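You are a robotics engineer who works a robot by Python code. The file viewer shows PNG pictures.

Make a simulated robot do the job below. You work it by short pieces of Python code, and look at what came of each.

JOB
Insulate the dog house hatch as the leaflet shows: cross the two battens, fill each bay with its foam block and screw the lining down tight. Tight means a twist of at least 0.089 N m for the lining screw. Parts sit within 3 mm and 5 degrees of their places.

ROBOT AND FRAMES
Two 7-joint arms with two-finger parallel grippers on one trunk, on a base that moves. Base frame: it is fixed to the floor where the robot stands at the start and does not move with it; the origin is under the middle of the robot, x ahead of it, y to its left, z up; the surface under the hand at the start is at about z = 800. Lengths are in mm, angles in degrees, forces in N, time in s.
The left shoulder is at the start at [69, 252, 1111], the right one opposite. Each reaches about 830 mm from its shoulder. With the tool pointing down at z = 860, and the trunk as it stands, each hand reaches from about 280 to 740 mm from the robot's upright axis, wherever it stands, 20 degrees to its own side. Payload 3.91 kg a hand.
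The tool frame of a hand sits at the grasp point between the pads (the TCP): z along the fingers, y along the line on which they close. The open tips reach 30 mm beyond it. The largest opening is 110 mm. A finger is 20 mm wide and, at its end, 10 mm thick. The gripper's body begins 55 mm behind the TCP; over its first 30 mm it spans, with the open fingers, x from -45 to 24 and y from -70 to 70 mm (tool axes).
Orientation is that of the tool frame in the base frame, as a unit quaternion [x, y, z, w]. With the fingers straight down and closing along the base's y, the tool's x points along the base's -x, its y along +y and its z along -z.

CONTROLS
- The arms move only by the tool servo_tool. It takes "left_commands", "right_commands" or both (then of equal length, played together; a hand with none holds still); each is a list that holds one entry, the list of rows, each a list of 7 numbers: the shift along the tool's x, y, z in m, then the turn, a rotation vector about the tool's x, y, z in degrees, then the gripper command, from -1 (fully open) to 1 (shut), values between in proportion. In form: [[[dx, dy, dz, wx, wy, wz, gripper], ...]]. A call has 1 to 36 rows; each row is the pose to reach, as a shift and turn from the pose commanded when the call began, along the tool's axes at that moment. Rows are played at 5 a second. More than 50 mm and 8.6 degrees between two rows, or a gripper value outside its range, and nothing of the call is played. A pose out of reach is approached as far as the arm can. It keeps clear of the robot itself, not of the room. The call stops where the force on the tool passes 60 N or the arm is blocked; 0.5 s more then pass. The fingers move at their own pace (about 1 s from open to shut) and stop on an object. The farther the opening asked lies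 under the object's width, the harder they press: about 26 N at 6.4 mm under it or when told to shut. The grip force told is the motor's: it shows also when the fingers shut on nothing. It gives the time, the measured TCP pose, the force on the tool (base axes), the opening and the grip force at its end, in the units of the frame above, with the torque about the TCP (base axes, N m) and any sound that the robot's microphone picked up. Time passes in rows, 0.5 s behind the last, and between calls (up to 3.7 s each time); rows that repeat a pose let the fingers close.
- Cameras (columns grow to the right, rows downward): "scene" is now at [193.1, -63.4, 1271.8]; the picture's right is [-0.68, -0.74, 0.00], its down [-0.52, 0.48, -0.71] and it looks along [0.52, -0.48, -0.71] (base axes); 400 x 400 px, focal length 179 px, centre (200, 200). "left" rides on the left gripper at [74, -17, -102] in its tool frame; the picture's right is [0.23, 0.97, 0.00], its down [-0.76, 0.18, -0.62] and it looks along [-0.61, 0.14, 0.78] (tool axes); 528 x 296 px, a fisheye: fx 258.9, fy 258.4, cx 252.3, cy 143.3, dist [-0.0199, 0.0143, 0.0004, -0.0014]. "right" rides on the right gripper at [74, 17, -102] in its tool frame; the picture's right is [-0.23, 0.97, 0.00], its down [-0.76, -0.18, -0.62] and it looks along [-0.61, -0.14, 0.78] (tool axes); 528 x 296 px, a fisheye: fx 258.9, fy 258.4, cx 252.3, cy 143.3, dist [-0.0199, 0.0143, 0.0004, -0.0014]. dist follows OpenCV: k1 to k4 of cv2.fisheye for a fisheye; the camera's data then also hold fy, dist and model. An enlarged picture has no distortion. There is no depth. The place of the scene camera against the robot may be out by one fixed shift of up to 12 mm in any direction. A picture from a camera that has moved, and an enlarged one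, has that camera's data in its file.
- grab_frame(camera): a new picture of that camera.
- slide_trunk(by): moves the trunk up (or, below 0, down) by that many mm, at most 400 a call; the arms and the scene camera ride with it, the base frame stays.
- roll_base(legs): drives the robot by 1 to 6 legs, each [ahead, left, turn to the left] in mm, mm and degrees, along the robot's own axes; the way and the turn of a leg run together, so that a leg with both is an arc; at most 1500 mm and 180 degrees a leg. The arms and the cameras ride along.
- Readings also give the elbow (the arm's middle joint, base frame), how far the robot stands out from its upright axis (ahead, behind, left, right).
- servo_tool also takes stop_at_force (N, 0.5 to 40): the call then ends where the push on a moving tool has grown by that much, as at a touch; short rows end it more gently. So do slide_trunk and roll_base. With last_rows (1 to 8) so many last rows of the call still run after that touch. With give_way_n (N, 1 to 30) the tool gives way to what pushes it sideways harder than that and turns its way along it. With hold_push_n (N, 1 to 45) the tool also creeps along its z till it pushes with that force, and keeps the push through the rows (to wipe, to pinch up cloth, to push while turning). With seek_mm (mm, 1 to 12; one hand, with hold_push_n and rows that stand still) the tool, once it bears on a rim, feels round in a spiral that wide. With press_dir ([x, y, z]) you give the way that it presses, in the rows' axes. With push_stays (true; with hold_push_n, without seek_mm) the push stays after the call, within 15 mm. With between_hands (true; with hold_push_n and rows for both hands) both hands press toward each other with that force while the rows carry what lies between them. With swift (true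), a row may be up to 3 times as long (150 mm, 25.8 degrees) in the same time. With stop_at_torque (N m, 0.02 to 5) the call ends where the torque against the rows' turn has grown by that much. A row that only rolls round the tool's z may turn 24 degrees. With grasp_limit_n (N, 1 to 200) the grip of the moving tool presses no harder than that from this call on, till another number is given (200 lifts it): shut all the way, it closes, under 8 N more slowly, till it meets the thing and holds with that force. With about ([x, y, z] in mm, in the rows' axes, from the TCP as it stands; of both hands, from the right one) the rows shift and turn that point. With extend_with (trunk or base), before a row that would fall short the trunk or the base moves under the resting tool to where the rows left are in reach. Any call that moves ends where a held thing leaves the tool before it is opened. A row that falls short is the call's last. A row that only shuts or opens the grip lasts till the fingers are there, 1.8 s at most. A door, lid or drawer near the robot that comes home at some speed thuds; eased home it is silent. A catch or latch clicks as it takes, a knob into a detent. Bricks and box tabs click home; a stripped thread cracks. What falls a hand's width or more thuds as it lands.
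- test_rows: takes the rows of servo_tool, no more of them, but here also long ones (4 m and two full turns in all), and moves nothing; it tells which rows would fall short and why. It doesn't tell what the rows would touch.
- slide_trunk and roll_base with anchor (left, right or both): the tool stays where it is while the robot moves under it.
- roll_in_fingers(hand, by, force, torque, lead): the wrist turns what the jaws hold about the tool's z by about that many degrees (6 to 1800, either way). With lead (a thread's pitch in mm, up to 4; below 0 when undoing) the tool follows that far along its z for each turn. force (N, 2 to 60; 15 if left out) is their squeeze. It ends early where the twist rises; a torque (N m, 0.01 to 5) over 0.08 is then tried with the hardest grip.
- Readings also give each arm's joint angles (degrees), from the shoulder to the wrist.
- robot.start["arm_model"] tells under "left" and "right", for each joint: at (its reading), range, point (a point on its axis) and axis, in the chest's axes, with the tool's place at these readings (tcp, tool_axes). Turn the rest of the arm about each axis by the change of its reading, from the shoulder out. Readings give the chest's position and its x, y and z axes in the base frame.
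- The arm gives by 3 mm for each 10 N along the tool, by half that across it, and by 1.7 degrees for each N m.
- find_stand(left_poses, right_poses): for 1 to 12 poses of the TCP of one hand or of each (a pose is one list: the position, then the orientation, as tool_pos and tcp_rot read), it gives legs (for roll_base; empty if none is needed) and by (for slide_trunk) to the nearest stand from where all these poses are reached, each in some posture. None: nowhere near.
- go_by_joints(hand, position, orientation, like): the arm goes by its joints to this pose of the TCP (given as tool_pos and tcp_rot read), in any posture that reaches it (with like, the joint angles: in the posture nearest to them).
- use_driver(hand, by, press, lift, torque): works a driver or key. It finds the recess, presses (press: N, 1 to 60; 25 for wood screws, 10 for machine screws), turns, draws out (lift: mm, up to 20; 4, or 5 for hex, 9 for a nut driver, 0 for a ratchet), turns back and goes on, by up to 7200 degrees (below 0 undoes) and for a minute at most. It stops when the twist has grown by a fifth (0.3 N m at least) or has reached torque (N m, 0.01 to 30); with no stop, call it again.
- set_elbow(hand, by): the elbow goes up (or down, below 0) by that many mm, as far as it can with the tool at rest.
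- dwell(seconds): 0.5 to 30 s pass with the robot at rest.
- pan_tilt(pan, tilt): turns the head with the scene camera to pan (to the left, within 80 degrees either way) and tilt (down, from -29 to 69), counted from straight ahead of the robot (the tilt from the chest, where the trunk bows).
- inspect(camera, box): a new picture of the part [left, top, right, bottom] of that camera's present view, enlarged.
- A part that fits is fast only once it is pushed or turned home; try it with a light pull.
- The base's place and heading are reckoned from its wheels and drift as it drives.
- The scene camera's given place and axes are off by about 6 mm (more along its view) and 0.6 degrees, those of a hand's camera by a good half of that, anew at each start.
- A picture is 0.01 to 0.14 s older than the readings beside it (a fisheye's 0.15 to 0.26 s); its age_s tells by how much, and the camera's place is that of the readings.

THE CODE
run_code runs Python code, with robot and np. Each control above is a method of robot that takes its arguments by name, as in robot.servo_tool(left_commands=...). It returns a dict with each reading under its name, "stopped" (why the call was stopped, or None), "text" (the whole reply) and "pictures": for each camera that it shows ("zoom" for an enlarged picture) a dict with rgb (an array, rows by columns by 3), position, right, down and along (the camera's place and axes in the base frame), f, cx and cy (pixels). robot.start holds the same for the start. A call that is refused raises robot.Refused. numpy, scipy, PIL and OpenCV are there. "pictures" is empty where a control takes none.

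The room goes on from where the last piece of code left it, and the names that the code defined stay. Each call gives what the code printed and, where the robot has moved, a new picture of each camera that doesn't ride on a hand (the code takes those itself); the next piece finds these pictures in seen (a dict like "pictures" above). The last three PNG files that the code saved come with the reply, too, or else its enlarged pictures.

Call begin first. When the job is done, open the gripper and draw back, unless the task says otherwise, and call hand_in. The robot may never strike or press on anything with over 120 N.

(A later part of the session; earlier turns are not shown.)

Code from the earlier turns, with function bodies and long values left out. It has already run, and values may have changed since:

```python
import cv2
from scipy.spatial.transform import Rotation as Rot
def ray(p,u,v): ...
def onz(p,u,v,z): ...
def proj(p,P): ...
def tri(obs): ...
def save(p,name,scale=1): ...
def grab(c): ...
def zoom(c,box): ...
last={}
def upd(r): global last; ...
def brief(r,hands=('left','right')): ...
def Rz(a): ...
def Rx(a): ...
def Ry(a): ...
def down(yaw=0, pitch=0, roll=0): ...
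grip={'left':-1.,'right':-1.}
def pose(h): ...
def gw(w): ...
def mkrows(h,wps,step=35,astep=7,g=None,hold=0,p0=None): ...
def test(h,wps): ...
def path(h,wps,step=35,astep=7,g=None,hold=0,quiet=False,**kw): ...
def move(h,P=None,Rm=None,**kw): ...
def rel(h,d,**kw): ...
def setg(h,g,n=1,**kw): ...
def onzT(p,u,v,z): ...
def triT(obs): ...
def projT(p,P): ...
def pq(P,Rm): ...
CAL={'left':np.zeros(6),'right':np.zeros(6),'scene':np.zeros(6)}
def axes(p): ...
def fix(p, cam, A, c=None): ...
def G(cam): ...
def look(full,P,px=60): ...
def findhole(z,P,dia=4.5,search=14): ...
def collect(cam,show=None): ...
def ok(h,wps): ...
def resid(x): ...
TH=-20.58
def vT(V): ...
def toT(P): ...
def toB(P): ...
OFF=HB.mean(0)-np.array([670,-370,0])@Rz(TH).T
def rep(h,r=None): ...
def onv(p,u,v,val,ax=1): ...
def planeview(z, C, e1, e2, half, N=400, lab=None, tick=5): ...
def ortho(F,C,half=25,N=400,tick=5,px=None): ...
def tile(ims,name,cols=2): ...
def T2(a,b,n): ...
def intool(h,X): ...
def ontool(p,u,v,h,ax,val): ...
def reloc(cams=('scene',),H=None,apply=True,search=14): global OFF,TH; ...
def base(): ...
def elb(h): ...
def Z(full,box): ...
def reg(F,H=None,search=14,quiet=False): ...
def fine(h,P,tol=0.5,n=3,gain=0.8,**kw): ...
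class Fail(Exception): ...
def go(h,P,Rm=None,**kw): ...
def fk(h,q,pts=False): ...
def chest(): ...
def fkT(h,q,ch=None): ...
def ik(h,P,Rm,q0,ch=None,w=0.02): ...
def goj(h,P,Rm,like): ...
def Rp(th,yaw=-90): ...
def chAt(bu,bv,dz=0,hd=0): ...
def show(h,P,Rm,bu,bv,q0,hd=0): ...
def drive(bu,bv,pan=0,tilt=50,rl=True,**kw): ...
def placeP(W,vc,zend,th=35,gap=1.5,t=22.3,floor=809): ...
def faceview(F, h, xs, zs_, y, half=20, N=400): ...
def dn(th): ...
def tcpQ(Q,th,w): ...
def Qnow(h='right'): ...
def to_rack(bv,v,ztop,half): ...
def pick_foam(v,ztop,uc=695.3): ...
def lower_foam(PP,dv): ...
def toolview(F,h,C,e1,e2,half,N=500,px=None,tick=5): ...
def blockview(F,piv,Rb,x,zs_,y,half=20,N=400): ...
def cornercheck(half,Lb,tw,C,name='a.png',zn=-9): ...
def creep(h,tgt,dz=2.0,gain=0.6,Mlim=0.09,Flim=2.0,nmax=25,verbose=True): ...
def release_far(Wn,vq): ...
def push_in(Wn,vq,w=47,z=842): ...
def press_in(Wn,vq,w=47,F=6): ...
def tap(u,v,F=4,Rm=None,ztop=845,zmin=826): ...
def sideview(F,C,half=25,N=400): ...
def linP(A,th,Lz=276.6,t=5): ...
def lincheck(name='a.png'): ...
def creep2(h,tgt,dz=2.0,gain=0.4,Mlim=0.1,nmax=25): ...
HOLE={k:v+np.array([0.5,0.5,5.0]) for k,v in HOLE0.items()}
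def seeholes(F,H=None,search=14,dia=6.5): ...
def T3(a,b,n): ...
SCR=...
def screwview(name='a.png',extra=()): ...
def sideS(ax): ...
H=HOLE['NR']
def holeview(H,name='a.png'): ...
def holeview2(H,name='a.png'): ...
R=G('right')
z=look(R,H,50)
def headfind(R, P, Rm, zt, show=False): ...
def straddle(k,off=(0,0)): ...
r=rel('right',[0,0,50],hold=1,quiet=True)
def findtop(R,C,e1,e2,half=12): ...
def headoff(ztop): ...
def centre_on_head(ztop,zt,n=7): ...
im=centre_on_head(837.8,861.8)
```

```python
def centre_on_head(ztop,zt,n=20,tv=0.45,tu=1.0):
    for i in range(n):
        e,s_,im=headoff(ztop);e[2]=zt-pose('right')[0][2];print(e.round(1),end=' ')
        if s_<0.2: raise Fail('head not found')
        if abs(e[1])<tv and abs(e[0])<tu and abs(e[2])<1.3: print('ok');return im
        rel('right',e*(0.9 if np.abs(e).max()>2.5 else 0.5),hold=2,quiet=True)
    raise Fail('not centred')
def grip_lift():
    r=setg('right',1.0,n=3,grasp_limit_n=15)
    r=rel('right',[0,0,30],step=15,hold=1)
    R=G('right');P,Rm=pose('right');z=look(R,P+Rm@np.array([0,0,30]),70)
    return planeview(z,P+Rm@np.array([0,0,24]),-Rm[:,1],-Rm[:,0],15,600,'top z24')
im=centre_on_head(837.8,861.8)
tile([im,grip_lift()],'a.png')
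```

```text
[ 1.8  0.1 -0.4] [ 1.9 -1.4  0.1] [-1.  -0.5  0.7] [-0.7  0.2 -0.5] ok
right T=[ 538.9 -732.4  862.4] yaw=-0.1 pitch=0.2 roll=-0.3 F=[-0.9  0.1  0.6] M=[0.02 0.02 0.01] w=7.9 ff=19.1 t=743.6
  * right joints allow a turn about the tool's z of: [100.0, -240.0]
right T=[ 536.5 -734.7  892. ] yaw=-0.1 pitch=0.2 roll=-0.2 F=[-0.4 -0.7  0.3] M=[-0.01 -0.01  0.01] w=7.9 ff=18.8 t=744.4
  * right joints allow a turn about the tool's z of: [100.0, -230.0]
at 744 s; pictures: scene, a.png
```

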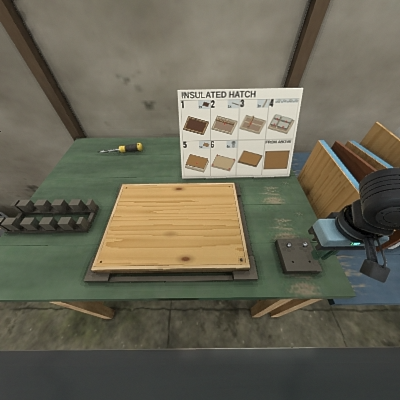

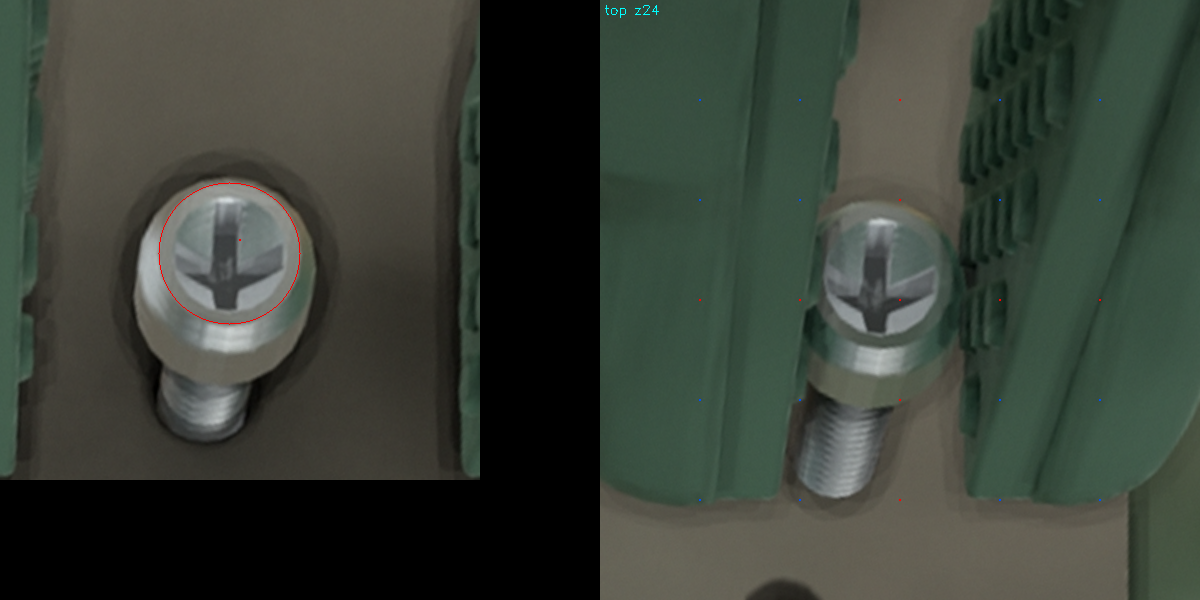

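```python
def carry_to(k,bu,bv,tip,pan=0):
    (bu0,bv0),_=base()
    r=go('right',[bu0+420,bv0-200,1020],down(0),quiet=True)
    drive(bu,bv,pan=pan,tilt=50)
    H=HOLE[k]
    r=go('right',[H[0]-tip[0],H[1]-tip[1],990],down(0),hold=1,quiet=True)
    r=go('right',[H[0]-tip[0],H[1]-tip[1],900],down(0),hold=1,quiet=True,step=25)
    r=go('right',[H[0]-tip[0],H[1]-tip[1],882],down(0),hold=2,step=5,stop_at_force=2);elb('right')
    holeview(H);return H
H=carry_to('FL',230,-160,(2.4,1.1))
```

```text
scene NL [2.6  0.64]; scene FL [2.95 1.03]; scene FR [3.77 0.63]; scene NR [ 3.95 -3.9 ]; dth 0.297 shift [ 3.32 -0.4 ]
base (array([ 230.1, -160.8]), np.float64(-0.05))
right T=[ 799.2 -189.2  882.1] yaw=-0.1 pitch=0.3 roll=-0.3 F=[0.3 0.4 0.1] M=[ 0.    0.   -0.02] w=7.9 ff=19.2 t=755.1
  * right joints allow a turn about the tool's z of: [110.0, -230.0]
right elbow [ 626. -434. 1137.] joints [119.5, 8.6, -105.4, 70.6, 96.9, -76.8, 60.9] chest [ 274. -160. 1143.]
at 755 s; pictures: scene, a.png
```

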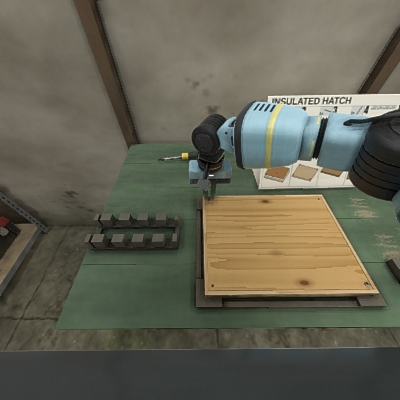

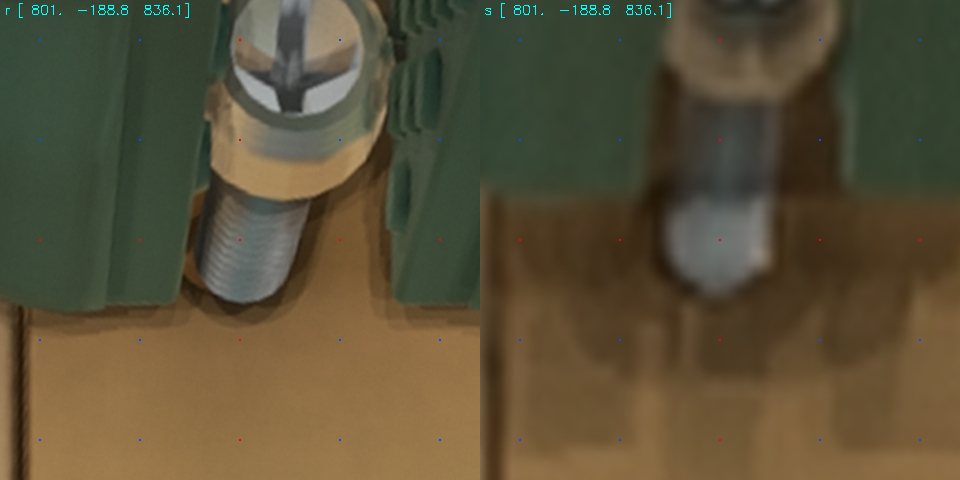

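```python
HALL={k:v.copy() for k,v in HOLE.items()}
HOLE={k:HALL[k] for k in('NL','FR')}
reloc()
r=rel('right',[1.7,0.6,0.5],hold=2)
holeview(H)
```

```text
scene NL [0.19 1.62]; scene FR [-0.56  0.37]; dth -0.172 shift [-0.18  1.  ]
right T=[ 800.1 -188.8  883. ] yaw=0.0 pitch=0.3 roll=-0.3 F=[-0.2  0.7  0.6] M=[ 0.02 -0.   -0.01] w=7.9 ff=19.0 t=755.7
  * right joints allow a turn about the tool's z of: [110.0, -230.0]
at 756 s; pictures: scene, a.png
```

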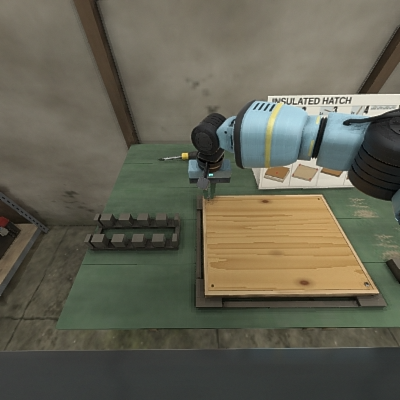

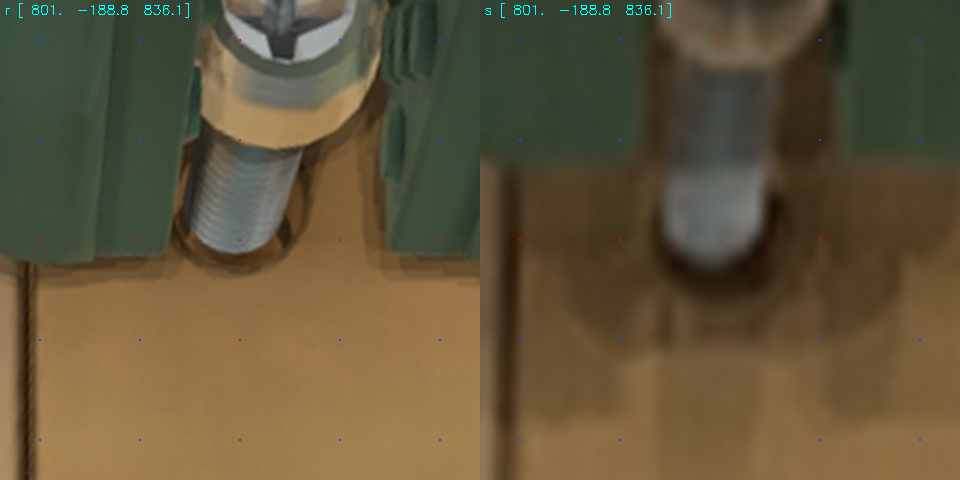

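```python
P=pose('right')[0]
r=path('right',[(P+[1.2,-0.2,0],None),(P+[1.2,-0.2,-14],None)],step=0.8,hold=1,stop_at_force=2.5)
holeview2(H)
```

```text
right T=[ 800.8 -188.8  870.7] yaw=0.0 pitch=0.3 roll=-0.3 F=[-0.2 -0.7  0.4] M=[-0.03 -0.04  0.02] w=7.9 ff=18.5 t=759.5 STOP=stopped in row 17 (right hand): the force on the tool changed by as much as was asked; the commanded pose now lies on the row's line, as far along as the tool got
  * right joints allow a turn about the tool's z of: [110.0, -230.0] | stopped in row 17 (right hand): the force on the tool changed by as much as was asked; the commanded pose now lies on the row's line, as far along as the tool got
at 760 s; pictures: scene, a.png
```

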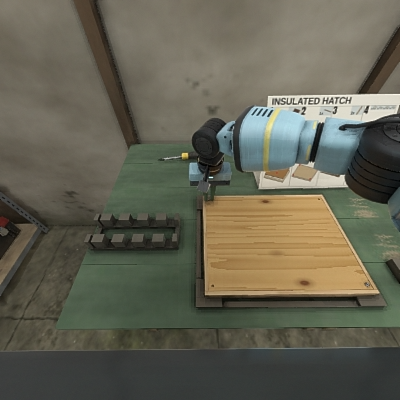

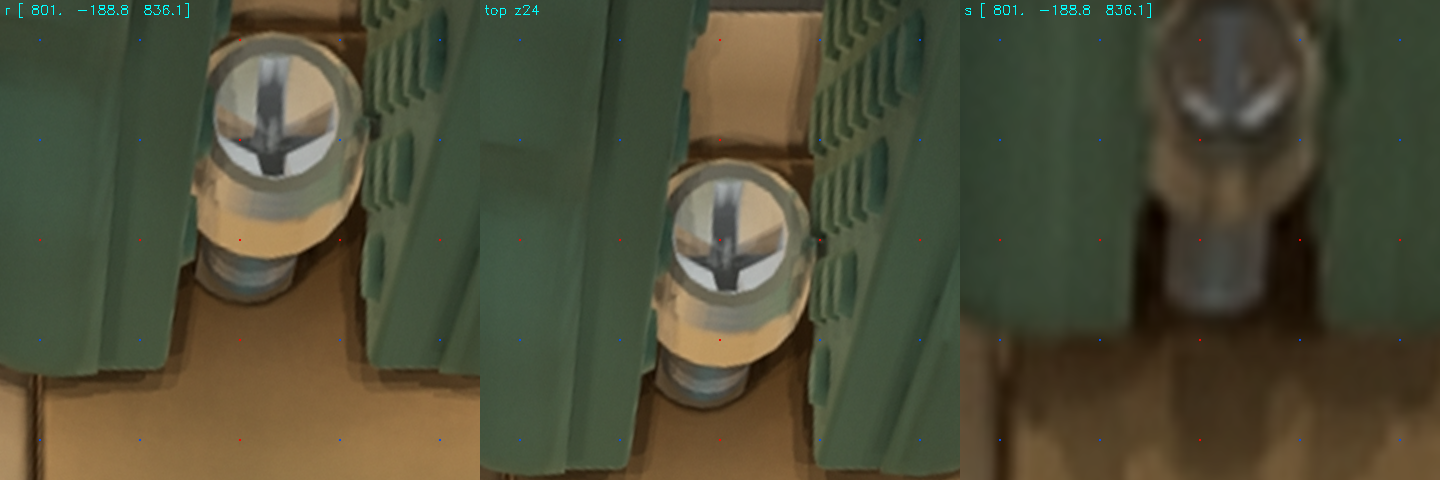

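```python
def roll(by,lead=1.8,force=15,**kw):
    r=upd(robot.roll_in_fingers(hand='right',by=by,force=force,lead=lead,**kw));grip['right']=gw(last['right_width']);rep('right',r);elb('right');return r
r=roll(540)
holeview2(H,'a.png')
if toT(last['right_elbow'])[2]<1060: upd(robot.set_elbow(hand='right',by=120));elb('right')
r=roll(540)
holeview2(H,'b.png')
```

```text
right T=[ 801.7 -189.7  869.9] yaw=-0.2 pitch=0.1 roll=-0.1 F=[ 0.2 -0.   0. ] M=[-0.01 -0.03  0.  ] w=15.0 ff=0.2 t=792.3
  * fingers rolled: 540.0 | strokes: 5
right elbow [ 600. -417. 1000.] joints [91.4, 4.6, -59.6, 69.2, 54.7, -104.2, 53.1] chest [ 275. -163. 1141.]
right elbow [ 623. -436. 1117.] joints [115.2, 8.8, -100.8, 69.2, 91.9, -79.1, 60.6] chest [ 274. -162. 1142.]
right T=[ 801.1 -190.8  867.3] yaw=-0.7 pitch=0.1 roll=-0.6 F=[-0.6 -0.4 -0.3] M=[ 0.01  0.   -0.03] w=15.0 ff=0.1 t=826.6
  * fingers rolled: 540.0 | strokes: 5
right elbow [ 596. -410.  994.] joints [89.9, 3.7, -57.5, 68.6, 52.0, -105.2, 52.4] chest [ 274. -162. 1142.]
at 827 s; pictures: scene, a.png, b.png
```

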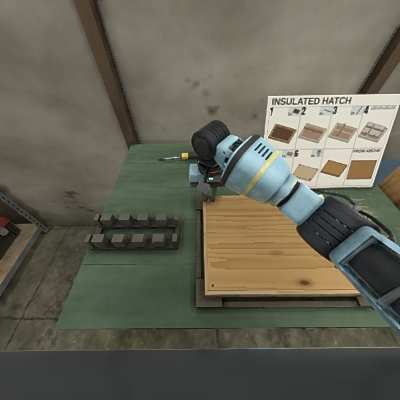

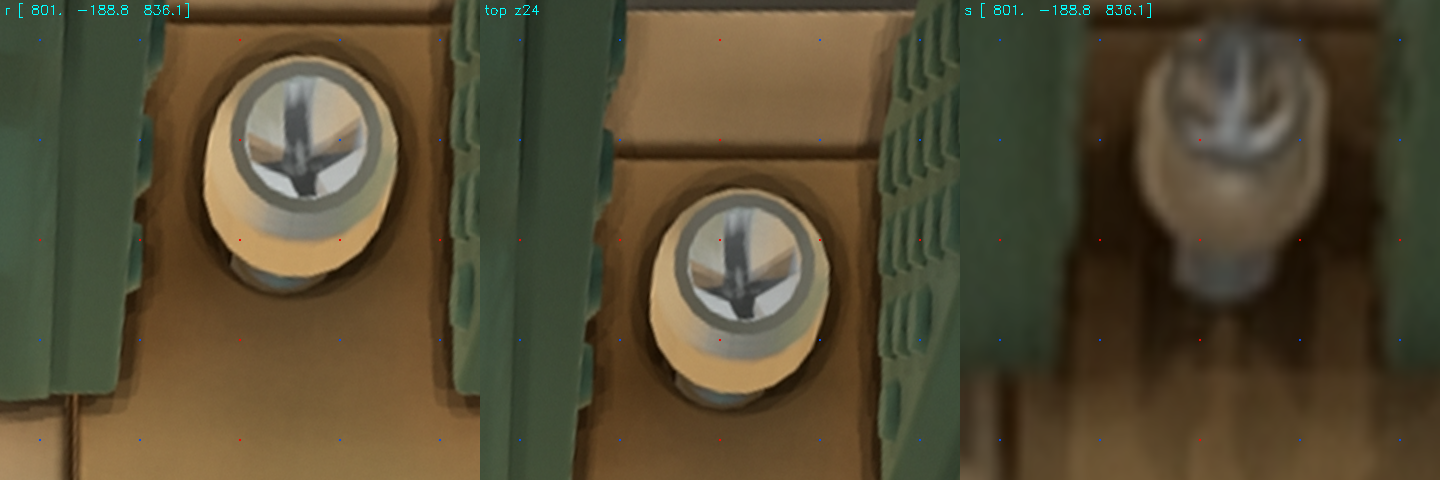

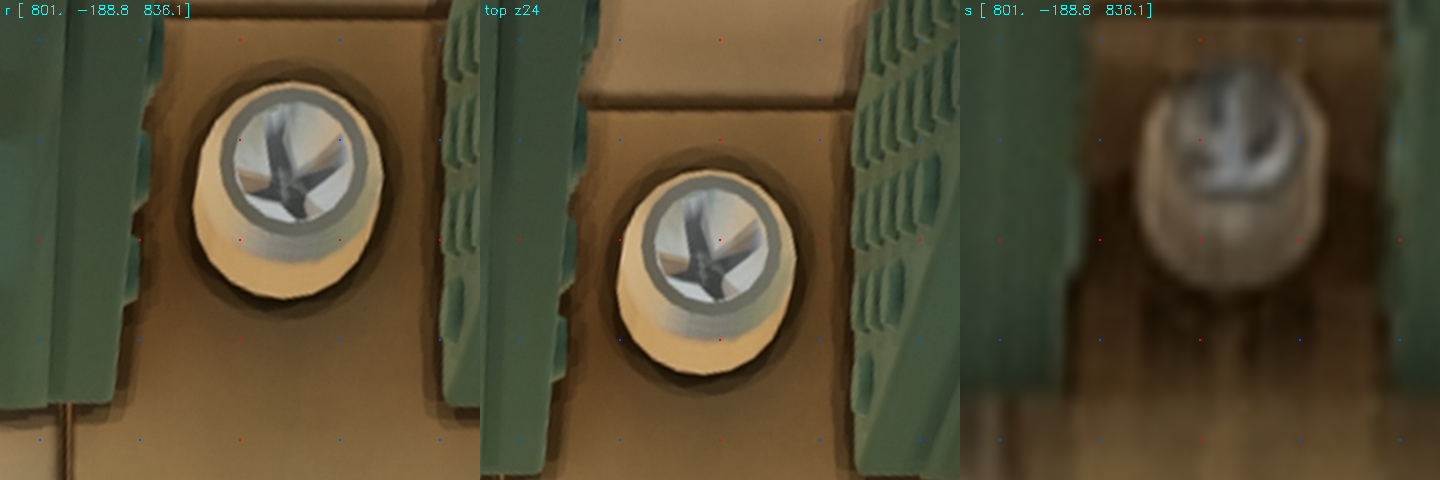

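```python
def fetch(k):
    r=rel('right',[0,0,50],hold=1,quiet=True)
    upd(robot.set_elbow(hand='right',by=150))
    (bu0,bv0),_=base()
    r=go('right',[bu0+420,bv0-200,1020],down(0),quiet=True,g=gw(22));elb('right')
    drive(150,-450)
    straddle(k,(1.0,-1.0));elb('right')
    im=centre_on_head(837.8,861.8)
    tile([im,grip_lift()],'a.png')
fetch('c')
```

```text
right elbow [ 510. -637. 1254.] joints [148.7, 46.5, -112.8, 121.4, 108.4, -80.0, 69.0] chest [ 275. -162. 1140.]
scene NL [ 0.63 -2.88]; scene FR [-0.76 -3.9 ]; dth -0.222 shift [-0.06 -3.39]
base (array([ 147.8, -448.3]), np.float64(-0.56))
right T=[ 582.  -687.5  862.5] yaw=-0.2 pitch=-0.2 roll=-0.0 F=[ 1.3 -1.   0.1] M=[-0.03 -0.   -0.01] w=21.8 ff=0.0 t=840.1
  * right joints allow a turn about the tool's z of: [100.0, -230.0]
right elbow [ 443. -933. 1176.] joints [130.7, 48.7, -121.8, 117.8, 88.2, -67.0, 66.7] chest [ 193. -447. 1143.]
[ 1.   0.4 -0.7] [-1.6 -0.6  0.9] [-1.3 -0.8 -0.4] [ 0.6  0.5 -0.8] [-1.3 -0.1  1.3] [1.1 1.1 0.6] [1.  1.2 0.6] [ 0.7 -0.9 -1.2] [ 0.8 -0.9 -1.1] [-1.7 -0.4  1.9] [-0.2 -0.5  0.6] [-1.1  1.3 -0.8] [ 0.  -0.4 -1.2] ok
right T=[ 582.5 -687.7  863. ] yaw=-0.2 pitch=-0.2 roll=0.4 F=[0.5 0.9 0. ] M=[-0.01  0.02 -0.02] w=8.1 ff=14.0 t=849.9
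  * right joints allow a turn about the tool's z of: [100.0, -230.0]
right T=[ 584.4 -687.6  891.9] yaw=-0.2 pitch=-0.1 roll=0.5 F=[0.4 0.1 0.5] M=[-0.01 -0.01  0.  ] w=8.1 ff=14.6 t=850.7
  * right joints allow a turn about the tool's z of: [100.0, -230.0]
at 851 s; pictures: scene, a.png
```

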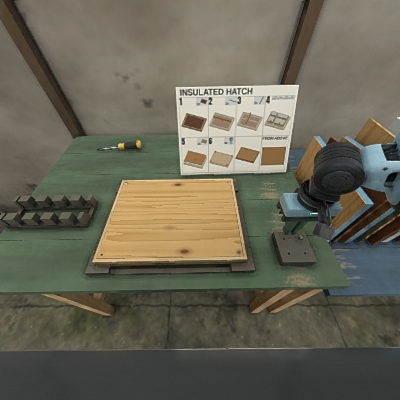

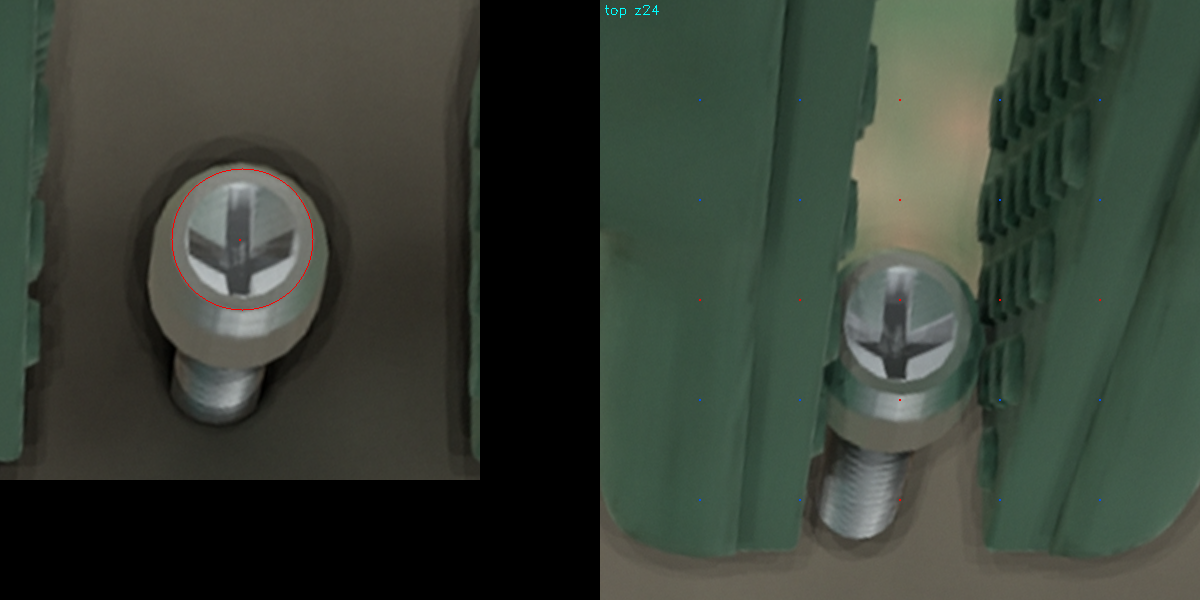

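```python
def camtool(h):
    F=G(h);P,Rm=pose(h);return Rm.T@(toT(F['position'])-P),Rm.T@np.stack([vT(F['right']),vT(F['down']),vT(F['along'])],1)
print(camtool('right'))
upd(robot.dwell(seconds=0.5));rep('right');print(camtool('right'))
upd(robot.dwell(seconds=0.5));rep('right');print(camtool('right'))
R=G('right');P,Rm=pose('right');z=look(R,P+Rm@np.array([0,0,30]),70)
save(planeview(z,P+Rm@np.array([0,0,24]),-Rm[:,1],-Rm[:,0],15,600,'top z24'),'a.png')
```

```text
(array([  72.86,   13.27, -101.7 ]), array([[-0.23, -0.76, -0.6 ],
       [ 0.97, -0.18, -0.14],
       [ 0.  , -0.62,  0.78]]))
right T=[ 584.4 -687.5  891.5] yaw=-0.2 pitch=-0.2 roll=0.4 F=[-0.5 -0.9  0.2] M=[0.01 0.   0.  ] w=8.1 ff=13.8 t=851.2
(array([  72.93,   13.18, -101.56]), array([[-0.23, -0.76, -0.61],
       [ 0.97, -0.18, -0.14],
       [-0.  , -0.62,  0.78]]))
right T=[ 584.3 -687.5  891.4] yaw=-0.2 pitch=-0.2 roll=0.4 F=[-0.7 -0.2  0.2] M=[-0.02  0.02 -0.01] w=8.1 ff=14.2 t=851.7
(array([  72.93,   13.18, -101.56]), array([[-0.23, -0.76, -0.61],
       [ 0.97, -0.18, -0.14],
       [ 0.  , -0.62,  0.78]]))
at 852 s; pictures: scene, a.png
```

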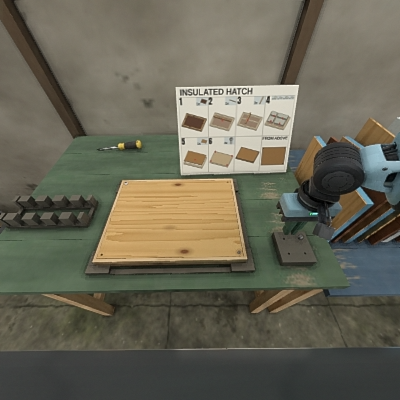

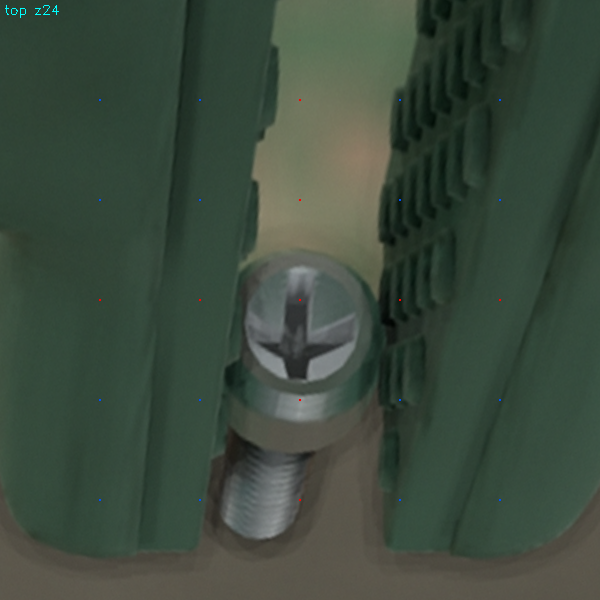

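```python
def orth(M):
    U,_,Vt=np.linalg.svd(M);return U@Vt
MNT={'right':[np.array([74,17,-102.]),orth(np.array([[-0.23,0.97,0],[-0.76,-0.18,-0.62],[-0.61,-0.14,0.78]]).T)],
     'left':[np.array([74,-17,-102.]),orth(np.array([[0.23,0.97,0],[-0.76,0.18,-0.62],[-0.61,0.14,0.78]]).T)]}
for h in MNT:
    p,A=MNT[h];MNT[h]=[p+A@CAL[h][:3],A@Rot.from_rotvec(CAL[h][3:],degrees=True).as_matrix()]
def Gt(h):
    p=grab(h);A=axes(p);P,Rm=pose(h)
    pos=toB(P+Rm@MNT[h][0]);Aw=Rz(TH)@Rm@MNT[h][1]
    c=np.r_[A.T@(pos-p['position']),Rot.from_matrix(orth(A.T@Aw)).as_rotvec(degrees=True)]
    q=fix(p,h,A,c);q['c']=c;return q
print(MNT['right'][0])
R=Gt('right');P,Rm=pose('right');z=look(R,P+Rm@np.array([0,0,30]),70)
save(planeview(z,P+Rm@np.array([0,0,30]),-Rm[:,1],-Rm[:,0],15,600,'tips z30'),'a.png')
```

```text
[  72.65   12.67 -102.24]
at 852 s; pictures: a.png
```

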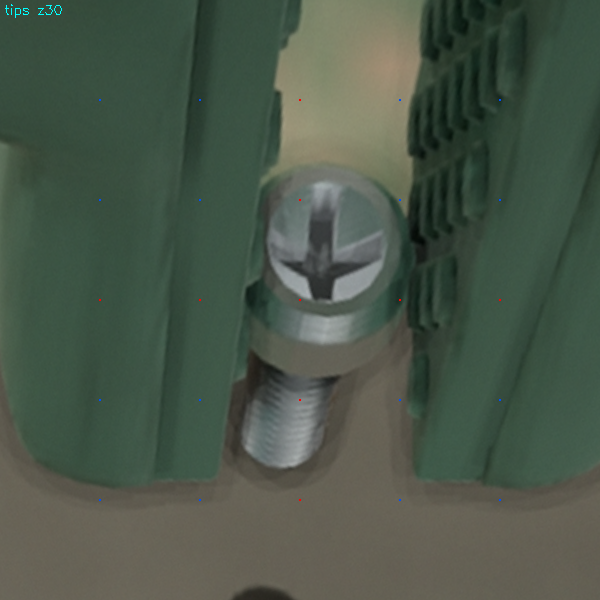

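```python
MNT['right'][0]=MNT['right'][0]+[0,0.9,0]
def carry_to(k,bu,bv,tip,pan=0,zh=883):
    (bu0,bv0),_=base()
    r=go('right',[bu0+420,bv0-200,1020],down(0),quiet=True)
    drive(bu,bv,pan=pan,tilt=50)
    H=HALL[k]
    r=go('right',[H[0]-tip[0],H[1]-tip[1],990],down(0),hold=1,quiet=True)
    r=go('right',[H[0]-tip[0],H[1]-tip[1],900],down(0),hold=1,quiet=True,step=25)
    r=go('right',[H[0]-tip[0],H[1]-tip[1],zh],down(0),hold=2,step=5,stop_at_force=2);elb('right')
    holeview(H);return H
H=carry_to('NL',110,-120,(1.0,0.4))
```

```text
scene NL [-1.44  1.06]; too few
base (array([ 104.1, -116.6]), np.float64(-0.86))
right T=[ 536.6 -188.8  880.5] yaw=0.3 pitch=-0.0 roll=0.2 F=[ 0.5  0.2 -1. ] M=[-0.    0.01  0.  ] w=8.1 ff=14.0 t=862.2
  * right joints allow a turn about the tool's z of: [90.0, -250.0]
right elbow [ 483. -462. 1202.] joints [133.0, 20.2, -117.7, 110.6, 96.7, -64.4, 84.5] chest [ 154. -118. 1137.]
at 862 s; pictures: scene, a.png
```

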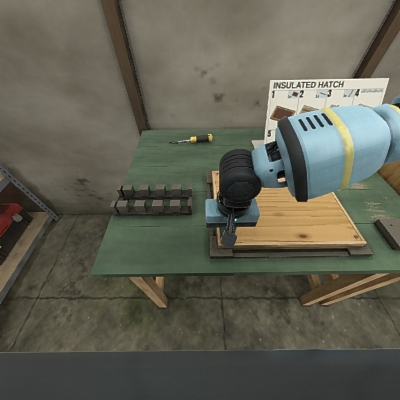

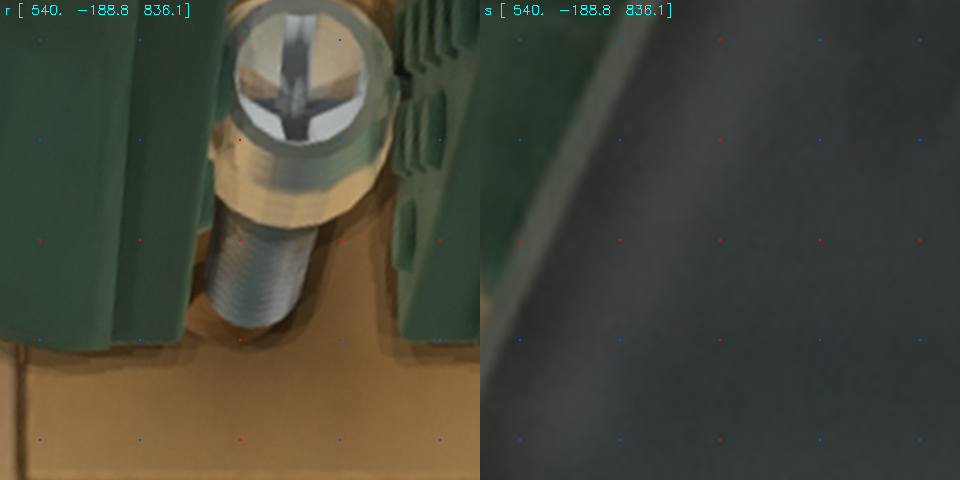

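```python
r=rel('right',[0.9,1.4,0.8],hold=2)
R=G('right');save(ortho(R,H,12,480),'a.png')
```

```text
right T=[ 537.8 -186.9  881. ] yaw=-0.1 pitch=-0.0 roll=-0.4 F=[ 0.  -0.6  0. ] M=[-0.02  0.03  0.01] w=8.1 ff=14.1 t=862.9
  * right joints allow a turn about the tool's z of: [90.0, -250.0]
at 863 s; pictures: scene, a.png
```

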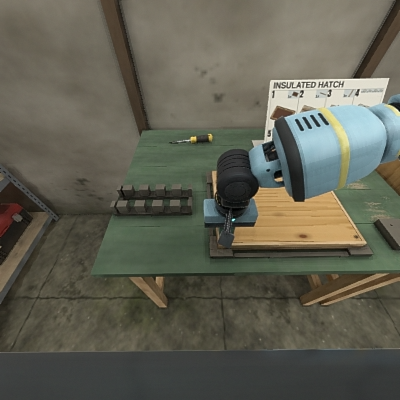

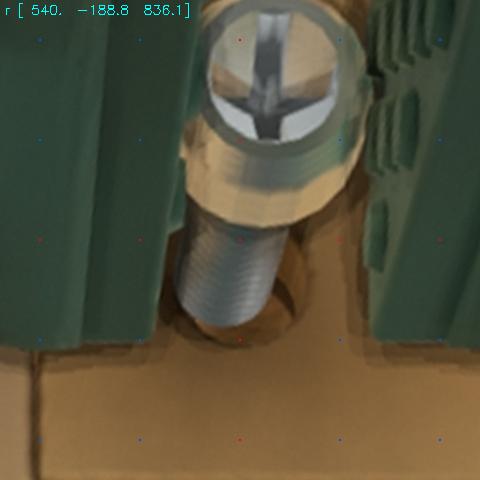

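```python
def insert(du,dv):
    P=pose('right')[0]
    r=path('right',[(P+[du,dv,0],None),(P+[du,dv,-13],None)],step=0.8,hold=1,stop_at_force=2.5)
    holeview2(H)
insert(1.1,-0.9)
```

```text
right T=[ 538.1 -188.5  872.3] yaw=-0.1 pitch=-0.0 roll=-0.4 F=[-0.   0.1  0.1] M=[ 0.01 -0.01  0.  ] w=8.1 ff=13.8 t=866.5 STOP=stopped in row 15 (right hand): the force on the tool changed by as much as was asked; the commanded pose now lies on the row's line, as far along as the tool got
  * right joints allow a turn about the tool's z of: [100.0, -250.0] | stopped in row 15 (right hand): the force on the tool changed by as much as was asked; the commanded pose now lies on the row's line, as far along as the tool got
at 866 s; pictures: scene, a.png
```

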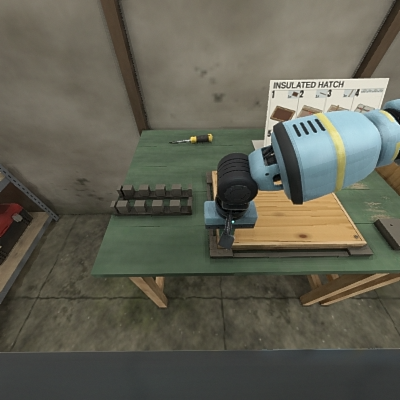

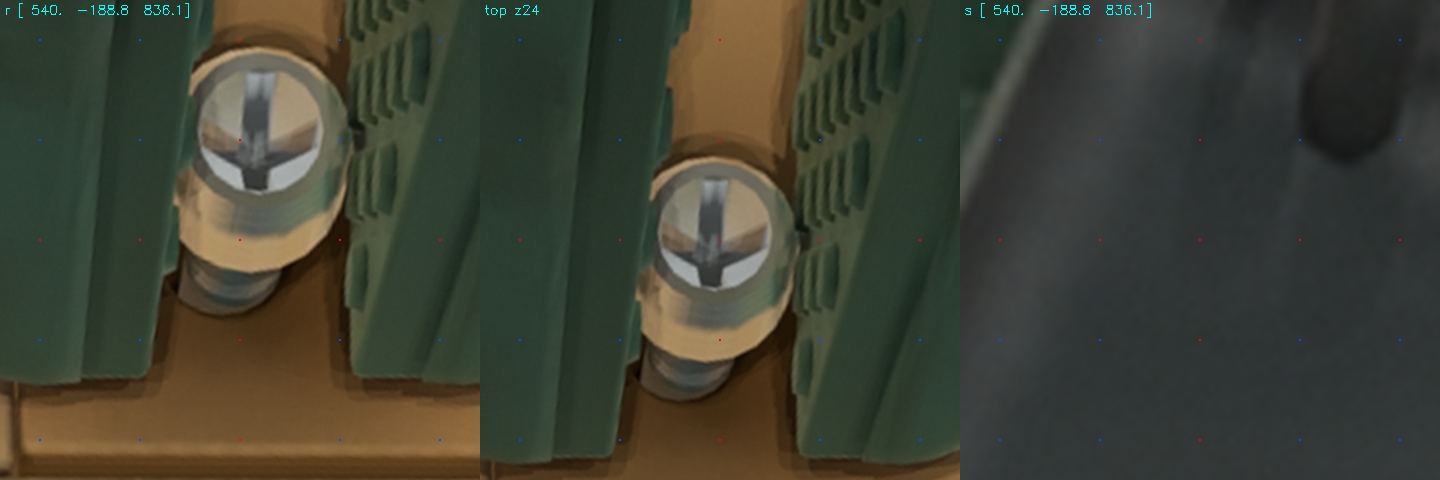

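```python
def roll3():
    r=roll(540)
    if toT(last['right_elbow'])[2]<1080: upd(robot.set_elbow(hand='right',by=150))
    r=roll(540)
    holeview2(H,'b.png')
roll3()
```

```text
right T=[ 540.2 -187.8  869.9] yaw=-0.5 pitch=-0.1 roll=-0.6 F=[0.2 0.3 0. ] M=[-0.02  0.02  0.  ] w=15.1 ff=0.1 t=898.7
  * fingers rolled: 540.0 | strokes: 4
right elbow [ 466. -483. 1017.] joints [96.8, 24.1, -78.1, 109.5, 72.9, -99.5, 82.0] chest [ 154. -120. 1136.]
right T=[ 538.2 -187.3  866.7] yaw=-0.9 pitch=-0.2 roll=-0.7 F=[ 0.6 -0.3 -0.2] M=[ 0.05 -0.    0.04] w=15.1 ff=0.0 t=932.4
  * fingers rolled: 540.0 | strokes: 4
right elbow [ 456. -475.  988.] joints [90.1, 22.4, -71.1, 109.3, 68.1, -105.5, 80.1] chest [ 155. -120. 1138.]
at 932 s; pictures: scene, b.png
```

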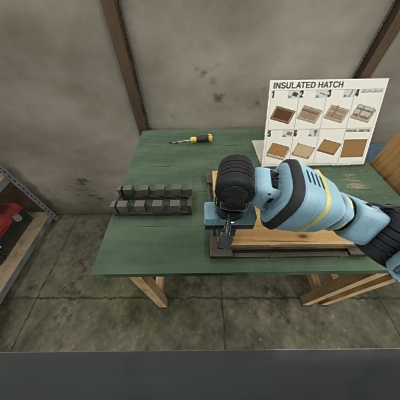

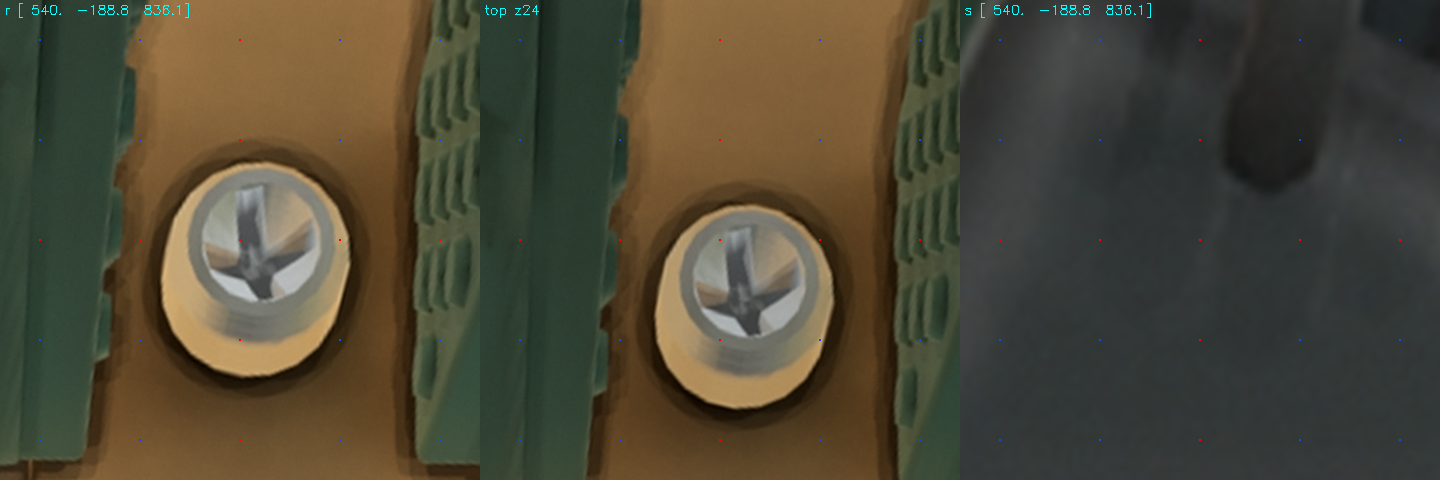

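```python
HEADZ={'NR':840.6,'FL':842.3,'NL':842.0}
def reloc(cams=('scene',),H=None,apply=True,search=14):
    global OFF,TH
    A=[];B=[]
    F=G('scene')
    for k,P in HALL.items():
        if k in HEADZ:
            C=np.array([P[0],P[1],HEADZ[k]])
            if look(F,C,60) is None: continue
            a,b,s_,im=findtop(F,C,[0,-1,0],[1,0,0],half=12)
            print(k,'head',round(b,1),round(-a,1),round(s_,2),end='; ')
            if s_>0.27: A.append(P[:2]);B.append(P[:2]+[b,-a])
        else:
            for _,z,uv in seeholes(F,{k:P}):
                A.append(P[:2]);B.append(onzT(z,*uv,P[2])[:2]);print(k,(B[-1]-A[-1]).round(1),end='; ')
    if not A: print('none');return
    A=np.array(A);B=np.array(B);th=0
    if len(A)>2:
        a=A-A.mean(0);b=B-B.mean(0);th=np.degrees(np.arctan2((a[:,0]*b[:,1]-a[:,1]*b[:,0]).sum(),(a*b).sum()))
    print('dth',round(th,3),'shift',(B.mean(0)-A.mean(0)).round(2))
    if apply:
        cb=toB([*B.mean(0),0]); TH+=th; OFF=cb-np.array([*A.mean(0),0])@Rz(TH).T
def headoff(ztop):
    P,Rm=pose('right');a,b,s_,im=findtop(Gt('right'),P+Rm@np.array([0,0,P[2]-ztop]),-Rm[:,1],-Rm[:,0])
    return -Rm[:,1]*a-Rm[:,0]*b,s_,im
def grip_lift():
    r=setg('right',1.0,n=3,grasp_limit_n=15)
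    r=rel('right',[0,0,30],step=15,hold=1)
    R=Gt('right');P,Rm=pose('right');z=look(R,P+Rm@np.array([0,0,30]),70)
    return planeview(z,P+Rm@np.array([0,0,30]),-Rm[:,1],-Rm[:,0],15,600,'tips z30')
fetch('d')
```

```text
right elbow [ 393. -596. 1231.] joints [144.5, 46.9, -106.2, 121.6, 107.4, -84.0, 70.5] chest [ 154. -119. 1136.]
NL head -1.7 -5.3 0.77; FL head -2.0 -7.0 0.35; FR [-3.3 -6.2]; NR head -3.7 -4.8 0.79; dth -0.289 shift [-2.67 -5.83]
base (array([ 159.7, -450.1]), np.float64(0.83))
right T=[ 582.4 -731.9  862.4] yaw=-0.1 pitch=-0.0 roll=0.2 F=[0.3 0.6 0.6] M=[ 0.02 -0.    0.04] w=22.0 ff=0.0 t=945.9
  * right joints allow a turn about the tool's z of: [110.0, -230.0]
right elbow [ 418. -973. 1154.] joints [131.6, 60.2, -119.8, 122.5, 86.1, -71.2, 62.0] chest [ 209. -450. 1134.]
[-1.2  2.3 -0.6] [-0.3  2.1 -1.1] [0.  1.2 1.2] [-0.4  0.1 -0.5] ok
right T=[ 581.9 -730.6  862.3] yaw=-0.1 pitch=-0.0 roll=0.2 F=[-0.6  0.8 -0.4] M=[ 0.02  0.01 -0.01] w=8.3 ff=13.6 t=949.4
  * right joints allow a turn about the tool's z of: [110.0, -230.0]
right T=[ 580.9 -729.4  892.8] yaw=-0.1 pitch=-0.0 roll=0.2 F=[-0.5  0.4 -0.7] M=[ 0.04 -0.01 -0.03] w=8.3 ff=14.2 t=950.2
  * right joints allow a turn about the tool's z of: [110.0, -230.0]
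at 950 s; pictures: scene, a.png
```

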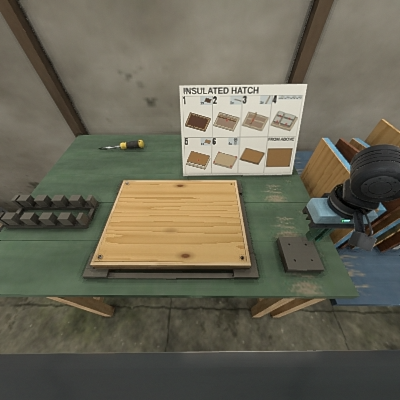

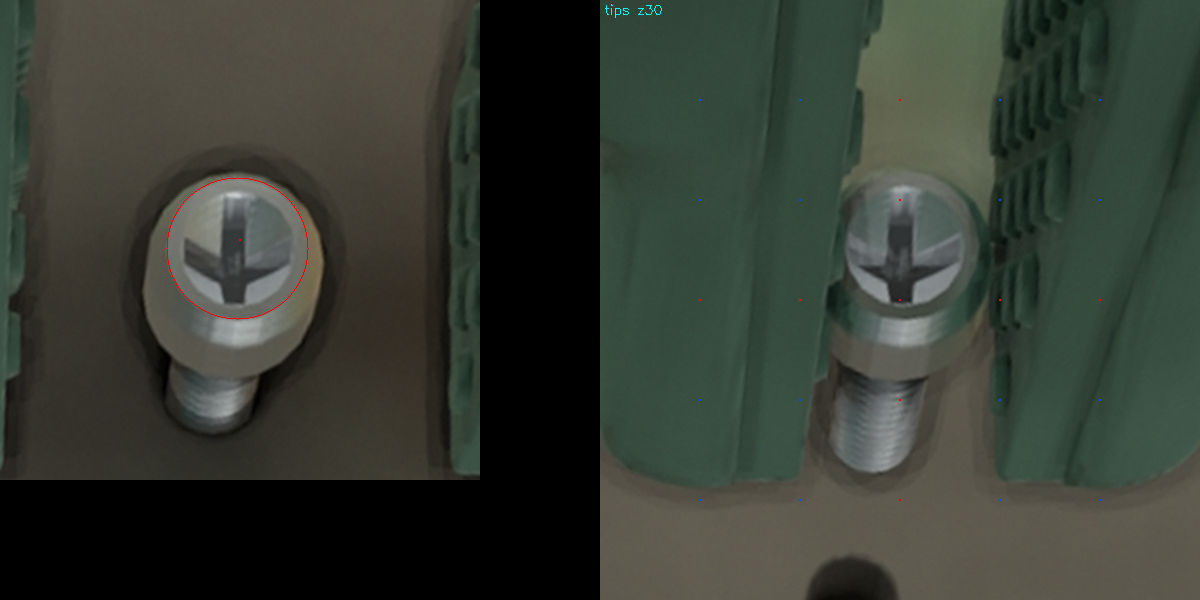

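```python
S=G('scene');b_=onzT(S,293,174.5,800);print('leaflet bottom right',b_,'top right',onv(S,303,86,b_[1]),'bottom left',onzT(S,183,176,800))
H=carry_to('FR',220,-340,(0.8,0.2),pan=-15)
```

```text
leaflet bottom right [ 889.57 -804.66  800.  ] top right [1080.32 -804.66 1045.27] bottom left [ 880.77 -374.06  800.  ]
NL head 2.1 0.6 0.84; FL head 4.6 5.7 0.27; FR [1.8 0.9]; NR head 1.7 0.8 0.79; dth 0.023 shift [2.56 2.01]
base (array([ 218.9, -348.6]), np.float64(-0.39))
right T=[ 800.7 -550.4  881.9] yaw=0.1 pitch=-0.0 roll=-0.4 F=[-0.8  0.7  0.3] M=[ 0.01 -0.02  0.  ] w=8.3 ff=13.3 t=959.3
  * right joints allow a turn about the tool's z of: [120.0, -220.0]
right elbow [ 580. -748. 1151.] joints [123.3, 31.8, -110.4, 81.8, 97.7, -74.2, 47.8] chest [ 267. -344. 1143.]
at 959 s; pictures: scene, a.png
```

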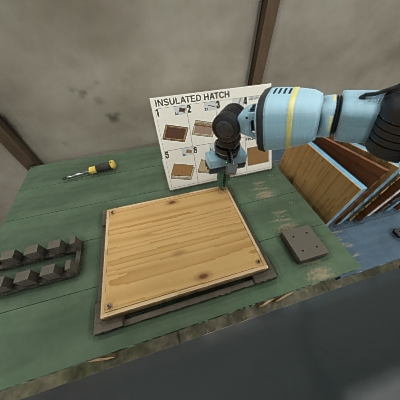

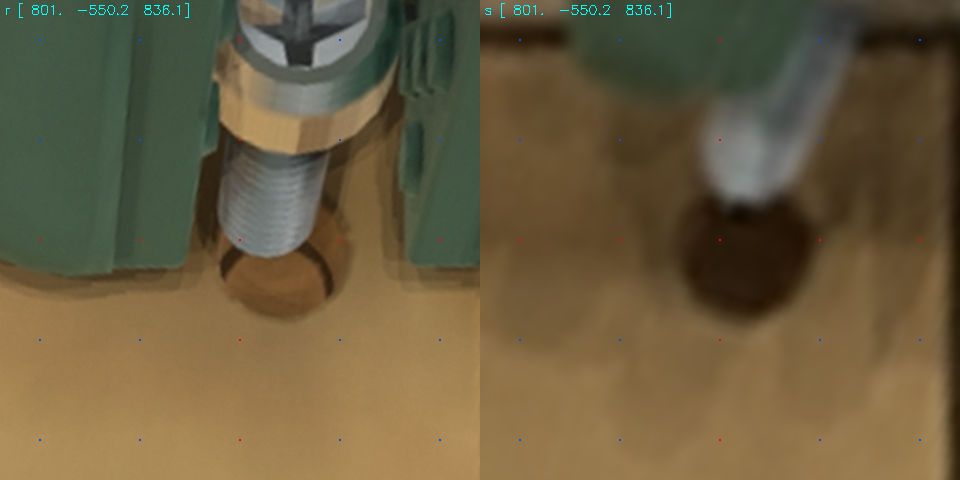

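```python
r=rel('right',[-0.7,-1.3,-2],hold=2)
holeview(H)
```

```text
right T=[ 799.8 -550.6  881.4] yaw=0.1 pitch=0.1 roll=-0.3 F=[ 1.1 -0.6  0.2] M=[0.   0.02 0.  ] w=8.3 ff=13.5 t=960.0
  * right joints allow a turn about the tool's z of: [120.0, -220.0]
at 960 s; pictures: scene, a.png
```

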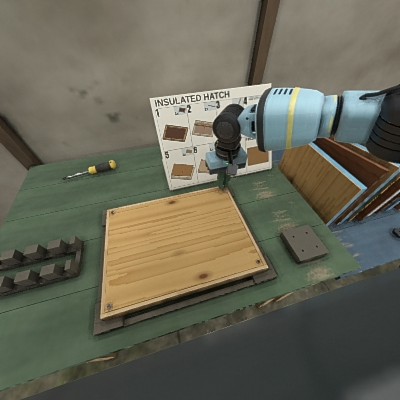

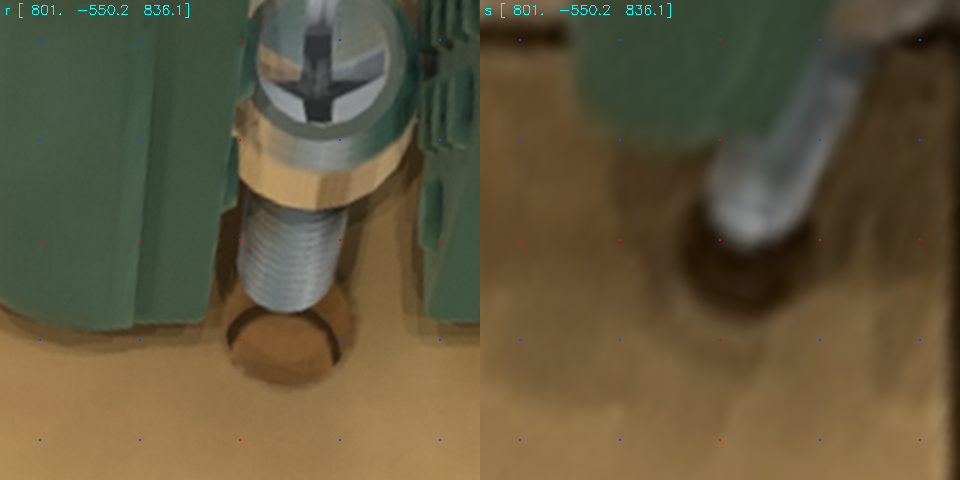

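```python
insert(-1.4,-0.4)
```

```text
right T=[ 799.1 -552.6  873.1] yaw=0.1 pitch=0.1 roll=-0.3 F=[ 0.6 -1.4  0.5] M=[ 0.02 -0.    0.  ] w=8.3 ff=13.9 t=964.1 STOP=stopped in row 18 (right hand): the force on the tool changed by as much as was asked; the commanded pose now lies on the row's line, as far along as the tool got
  * right joints allow a turn about the tool's z of: [120.0, -220.0] | stopped in row 18 (right hand): the force on the tool changed by as much as was asked; the commanded pose now lies on the row's line, as far along as the tool got
at 964 s; pictures: scene, a.png
```

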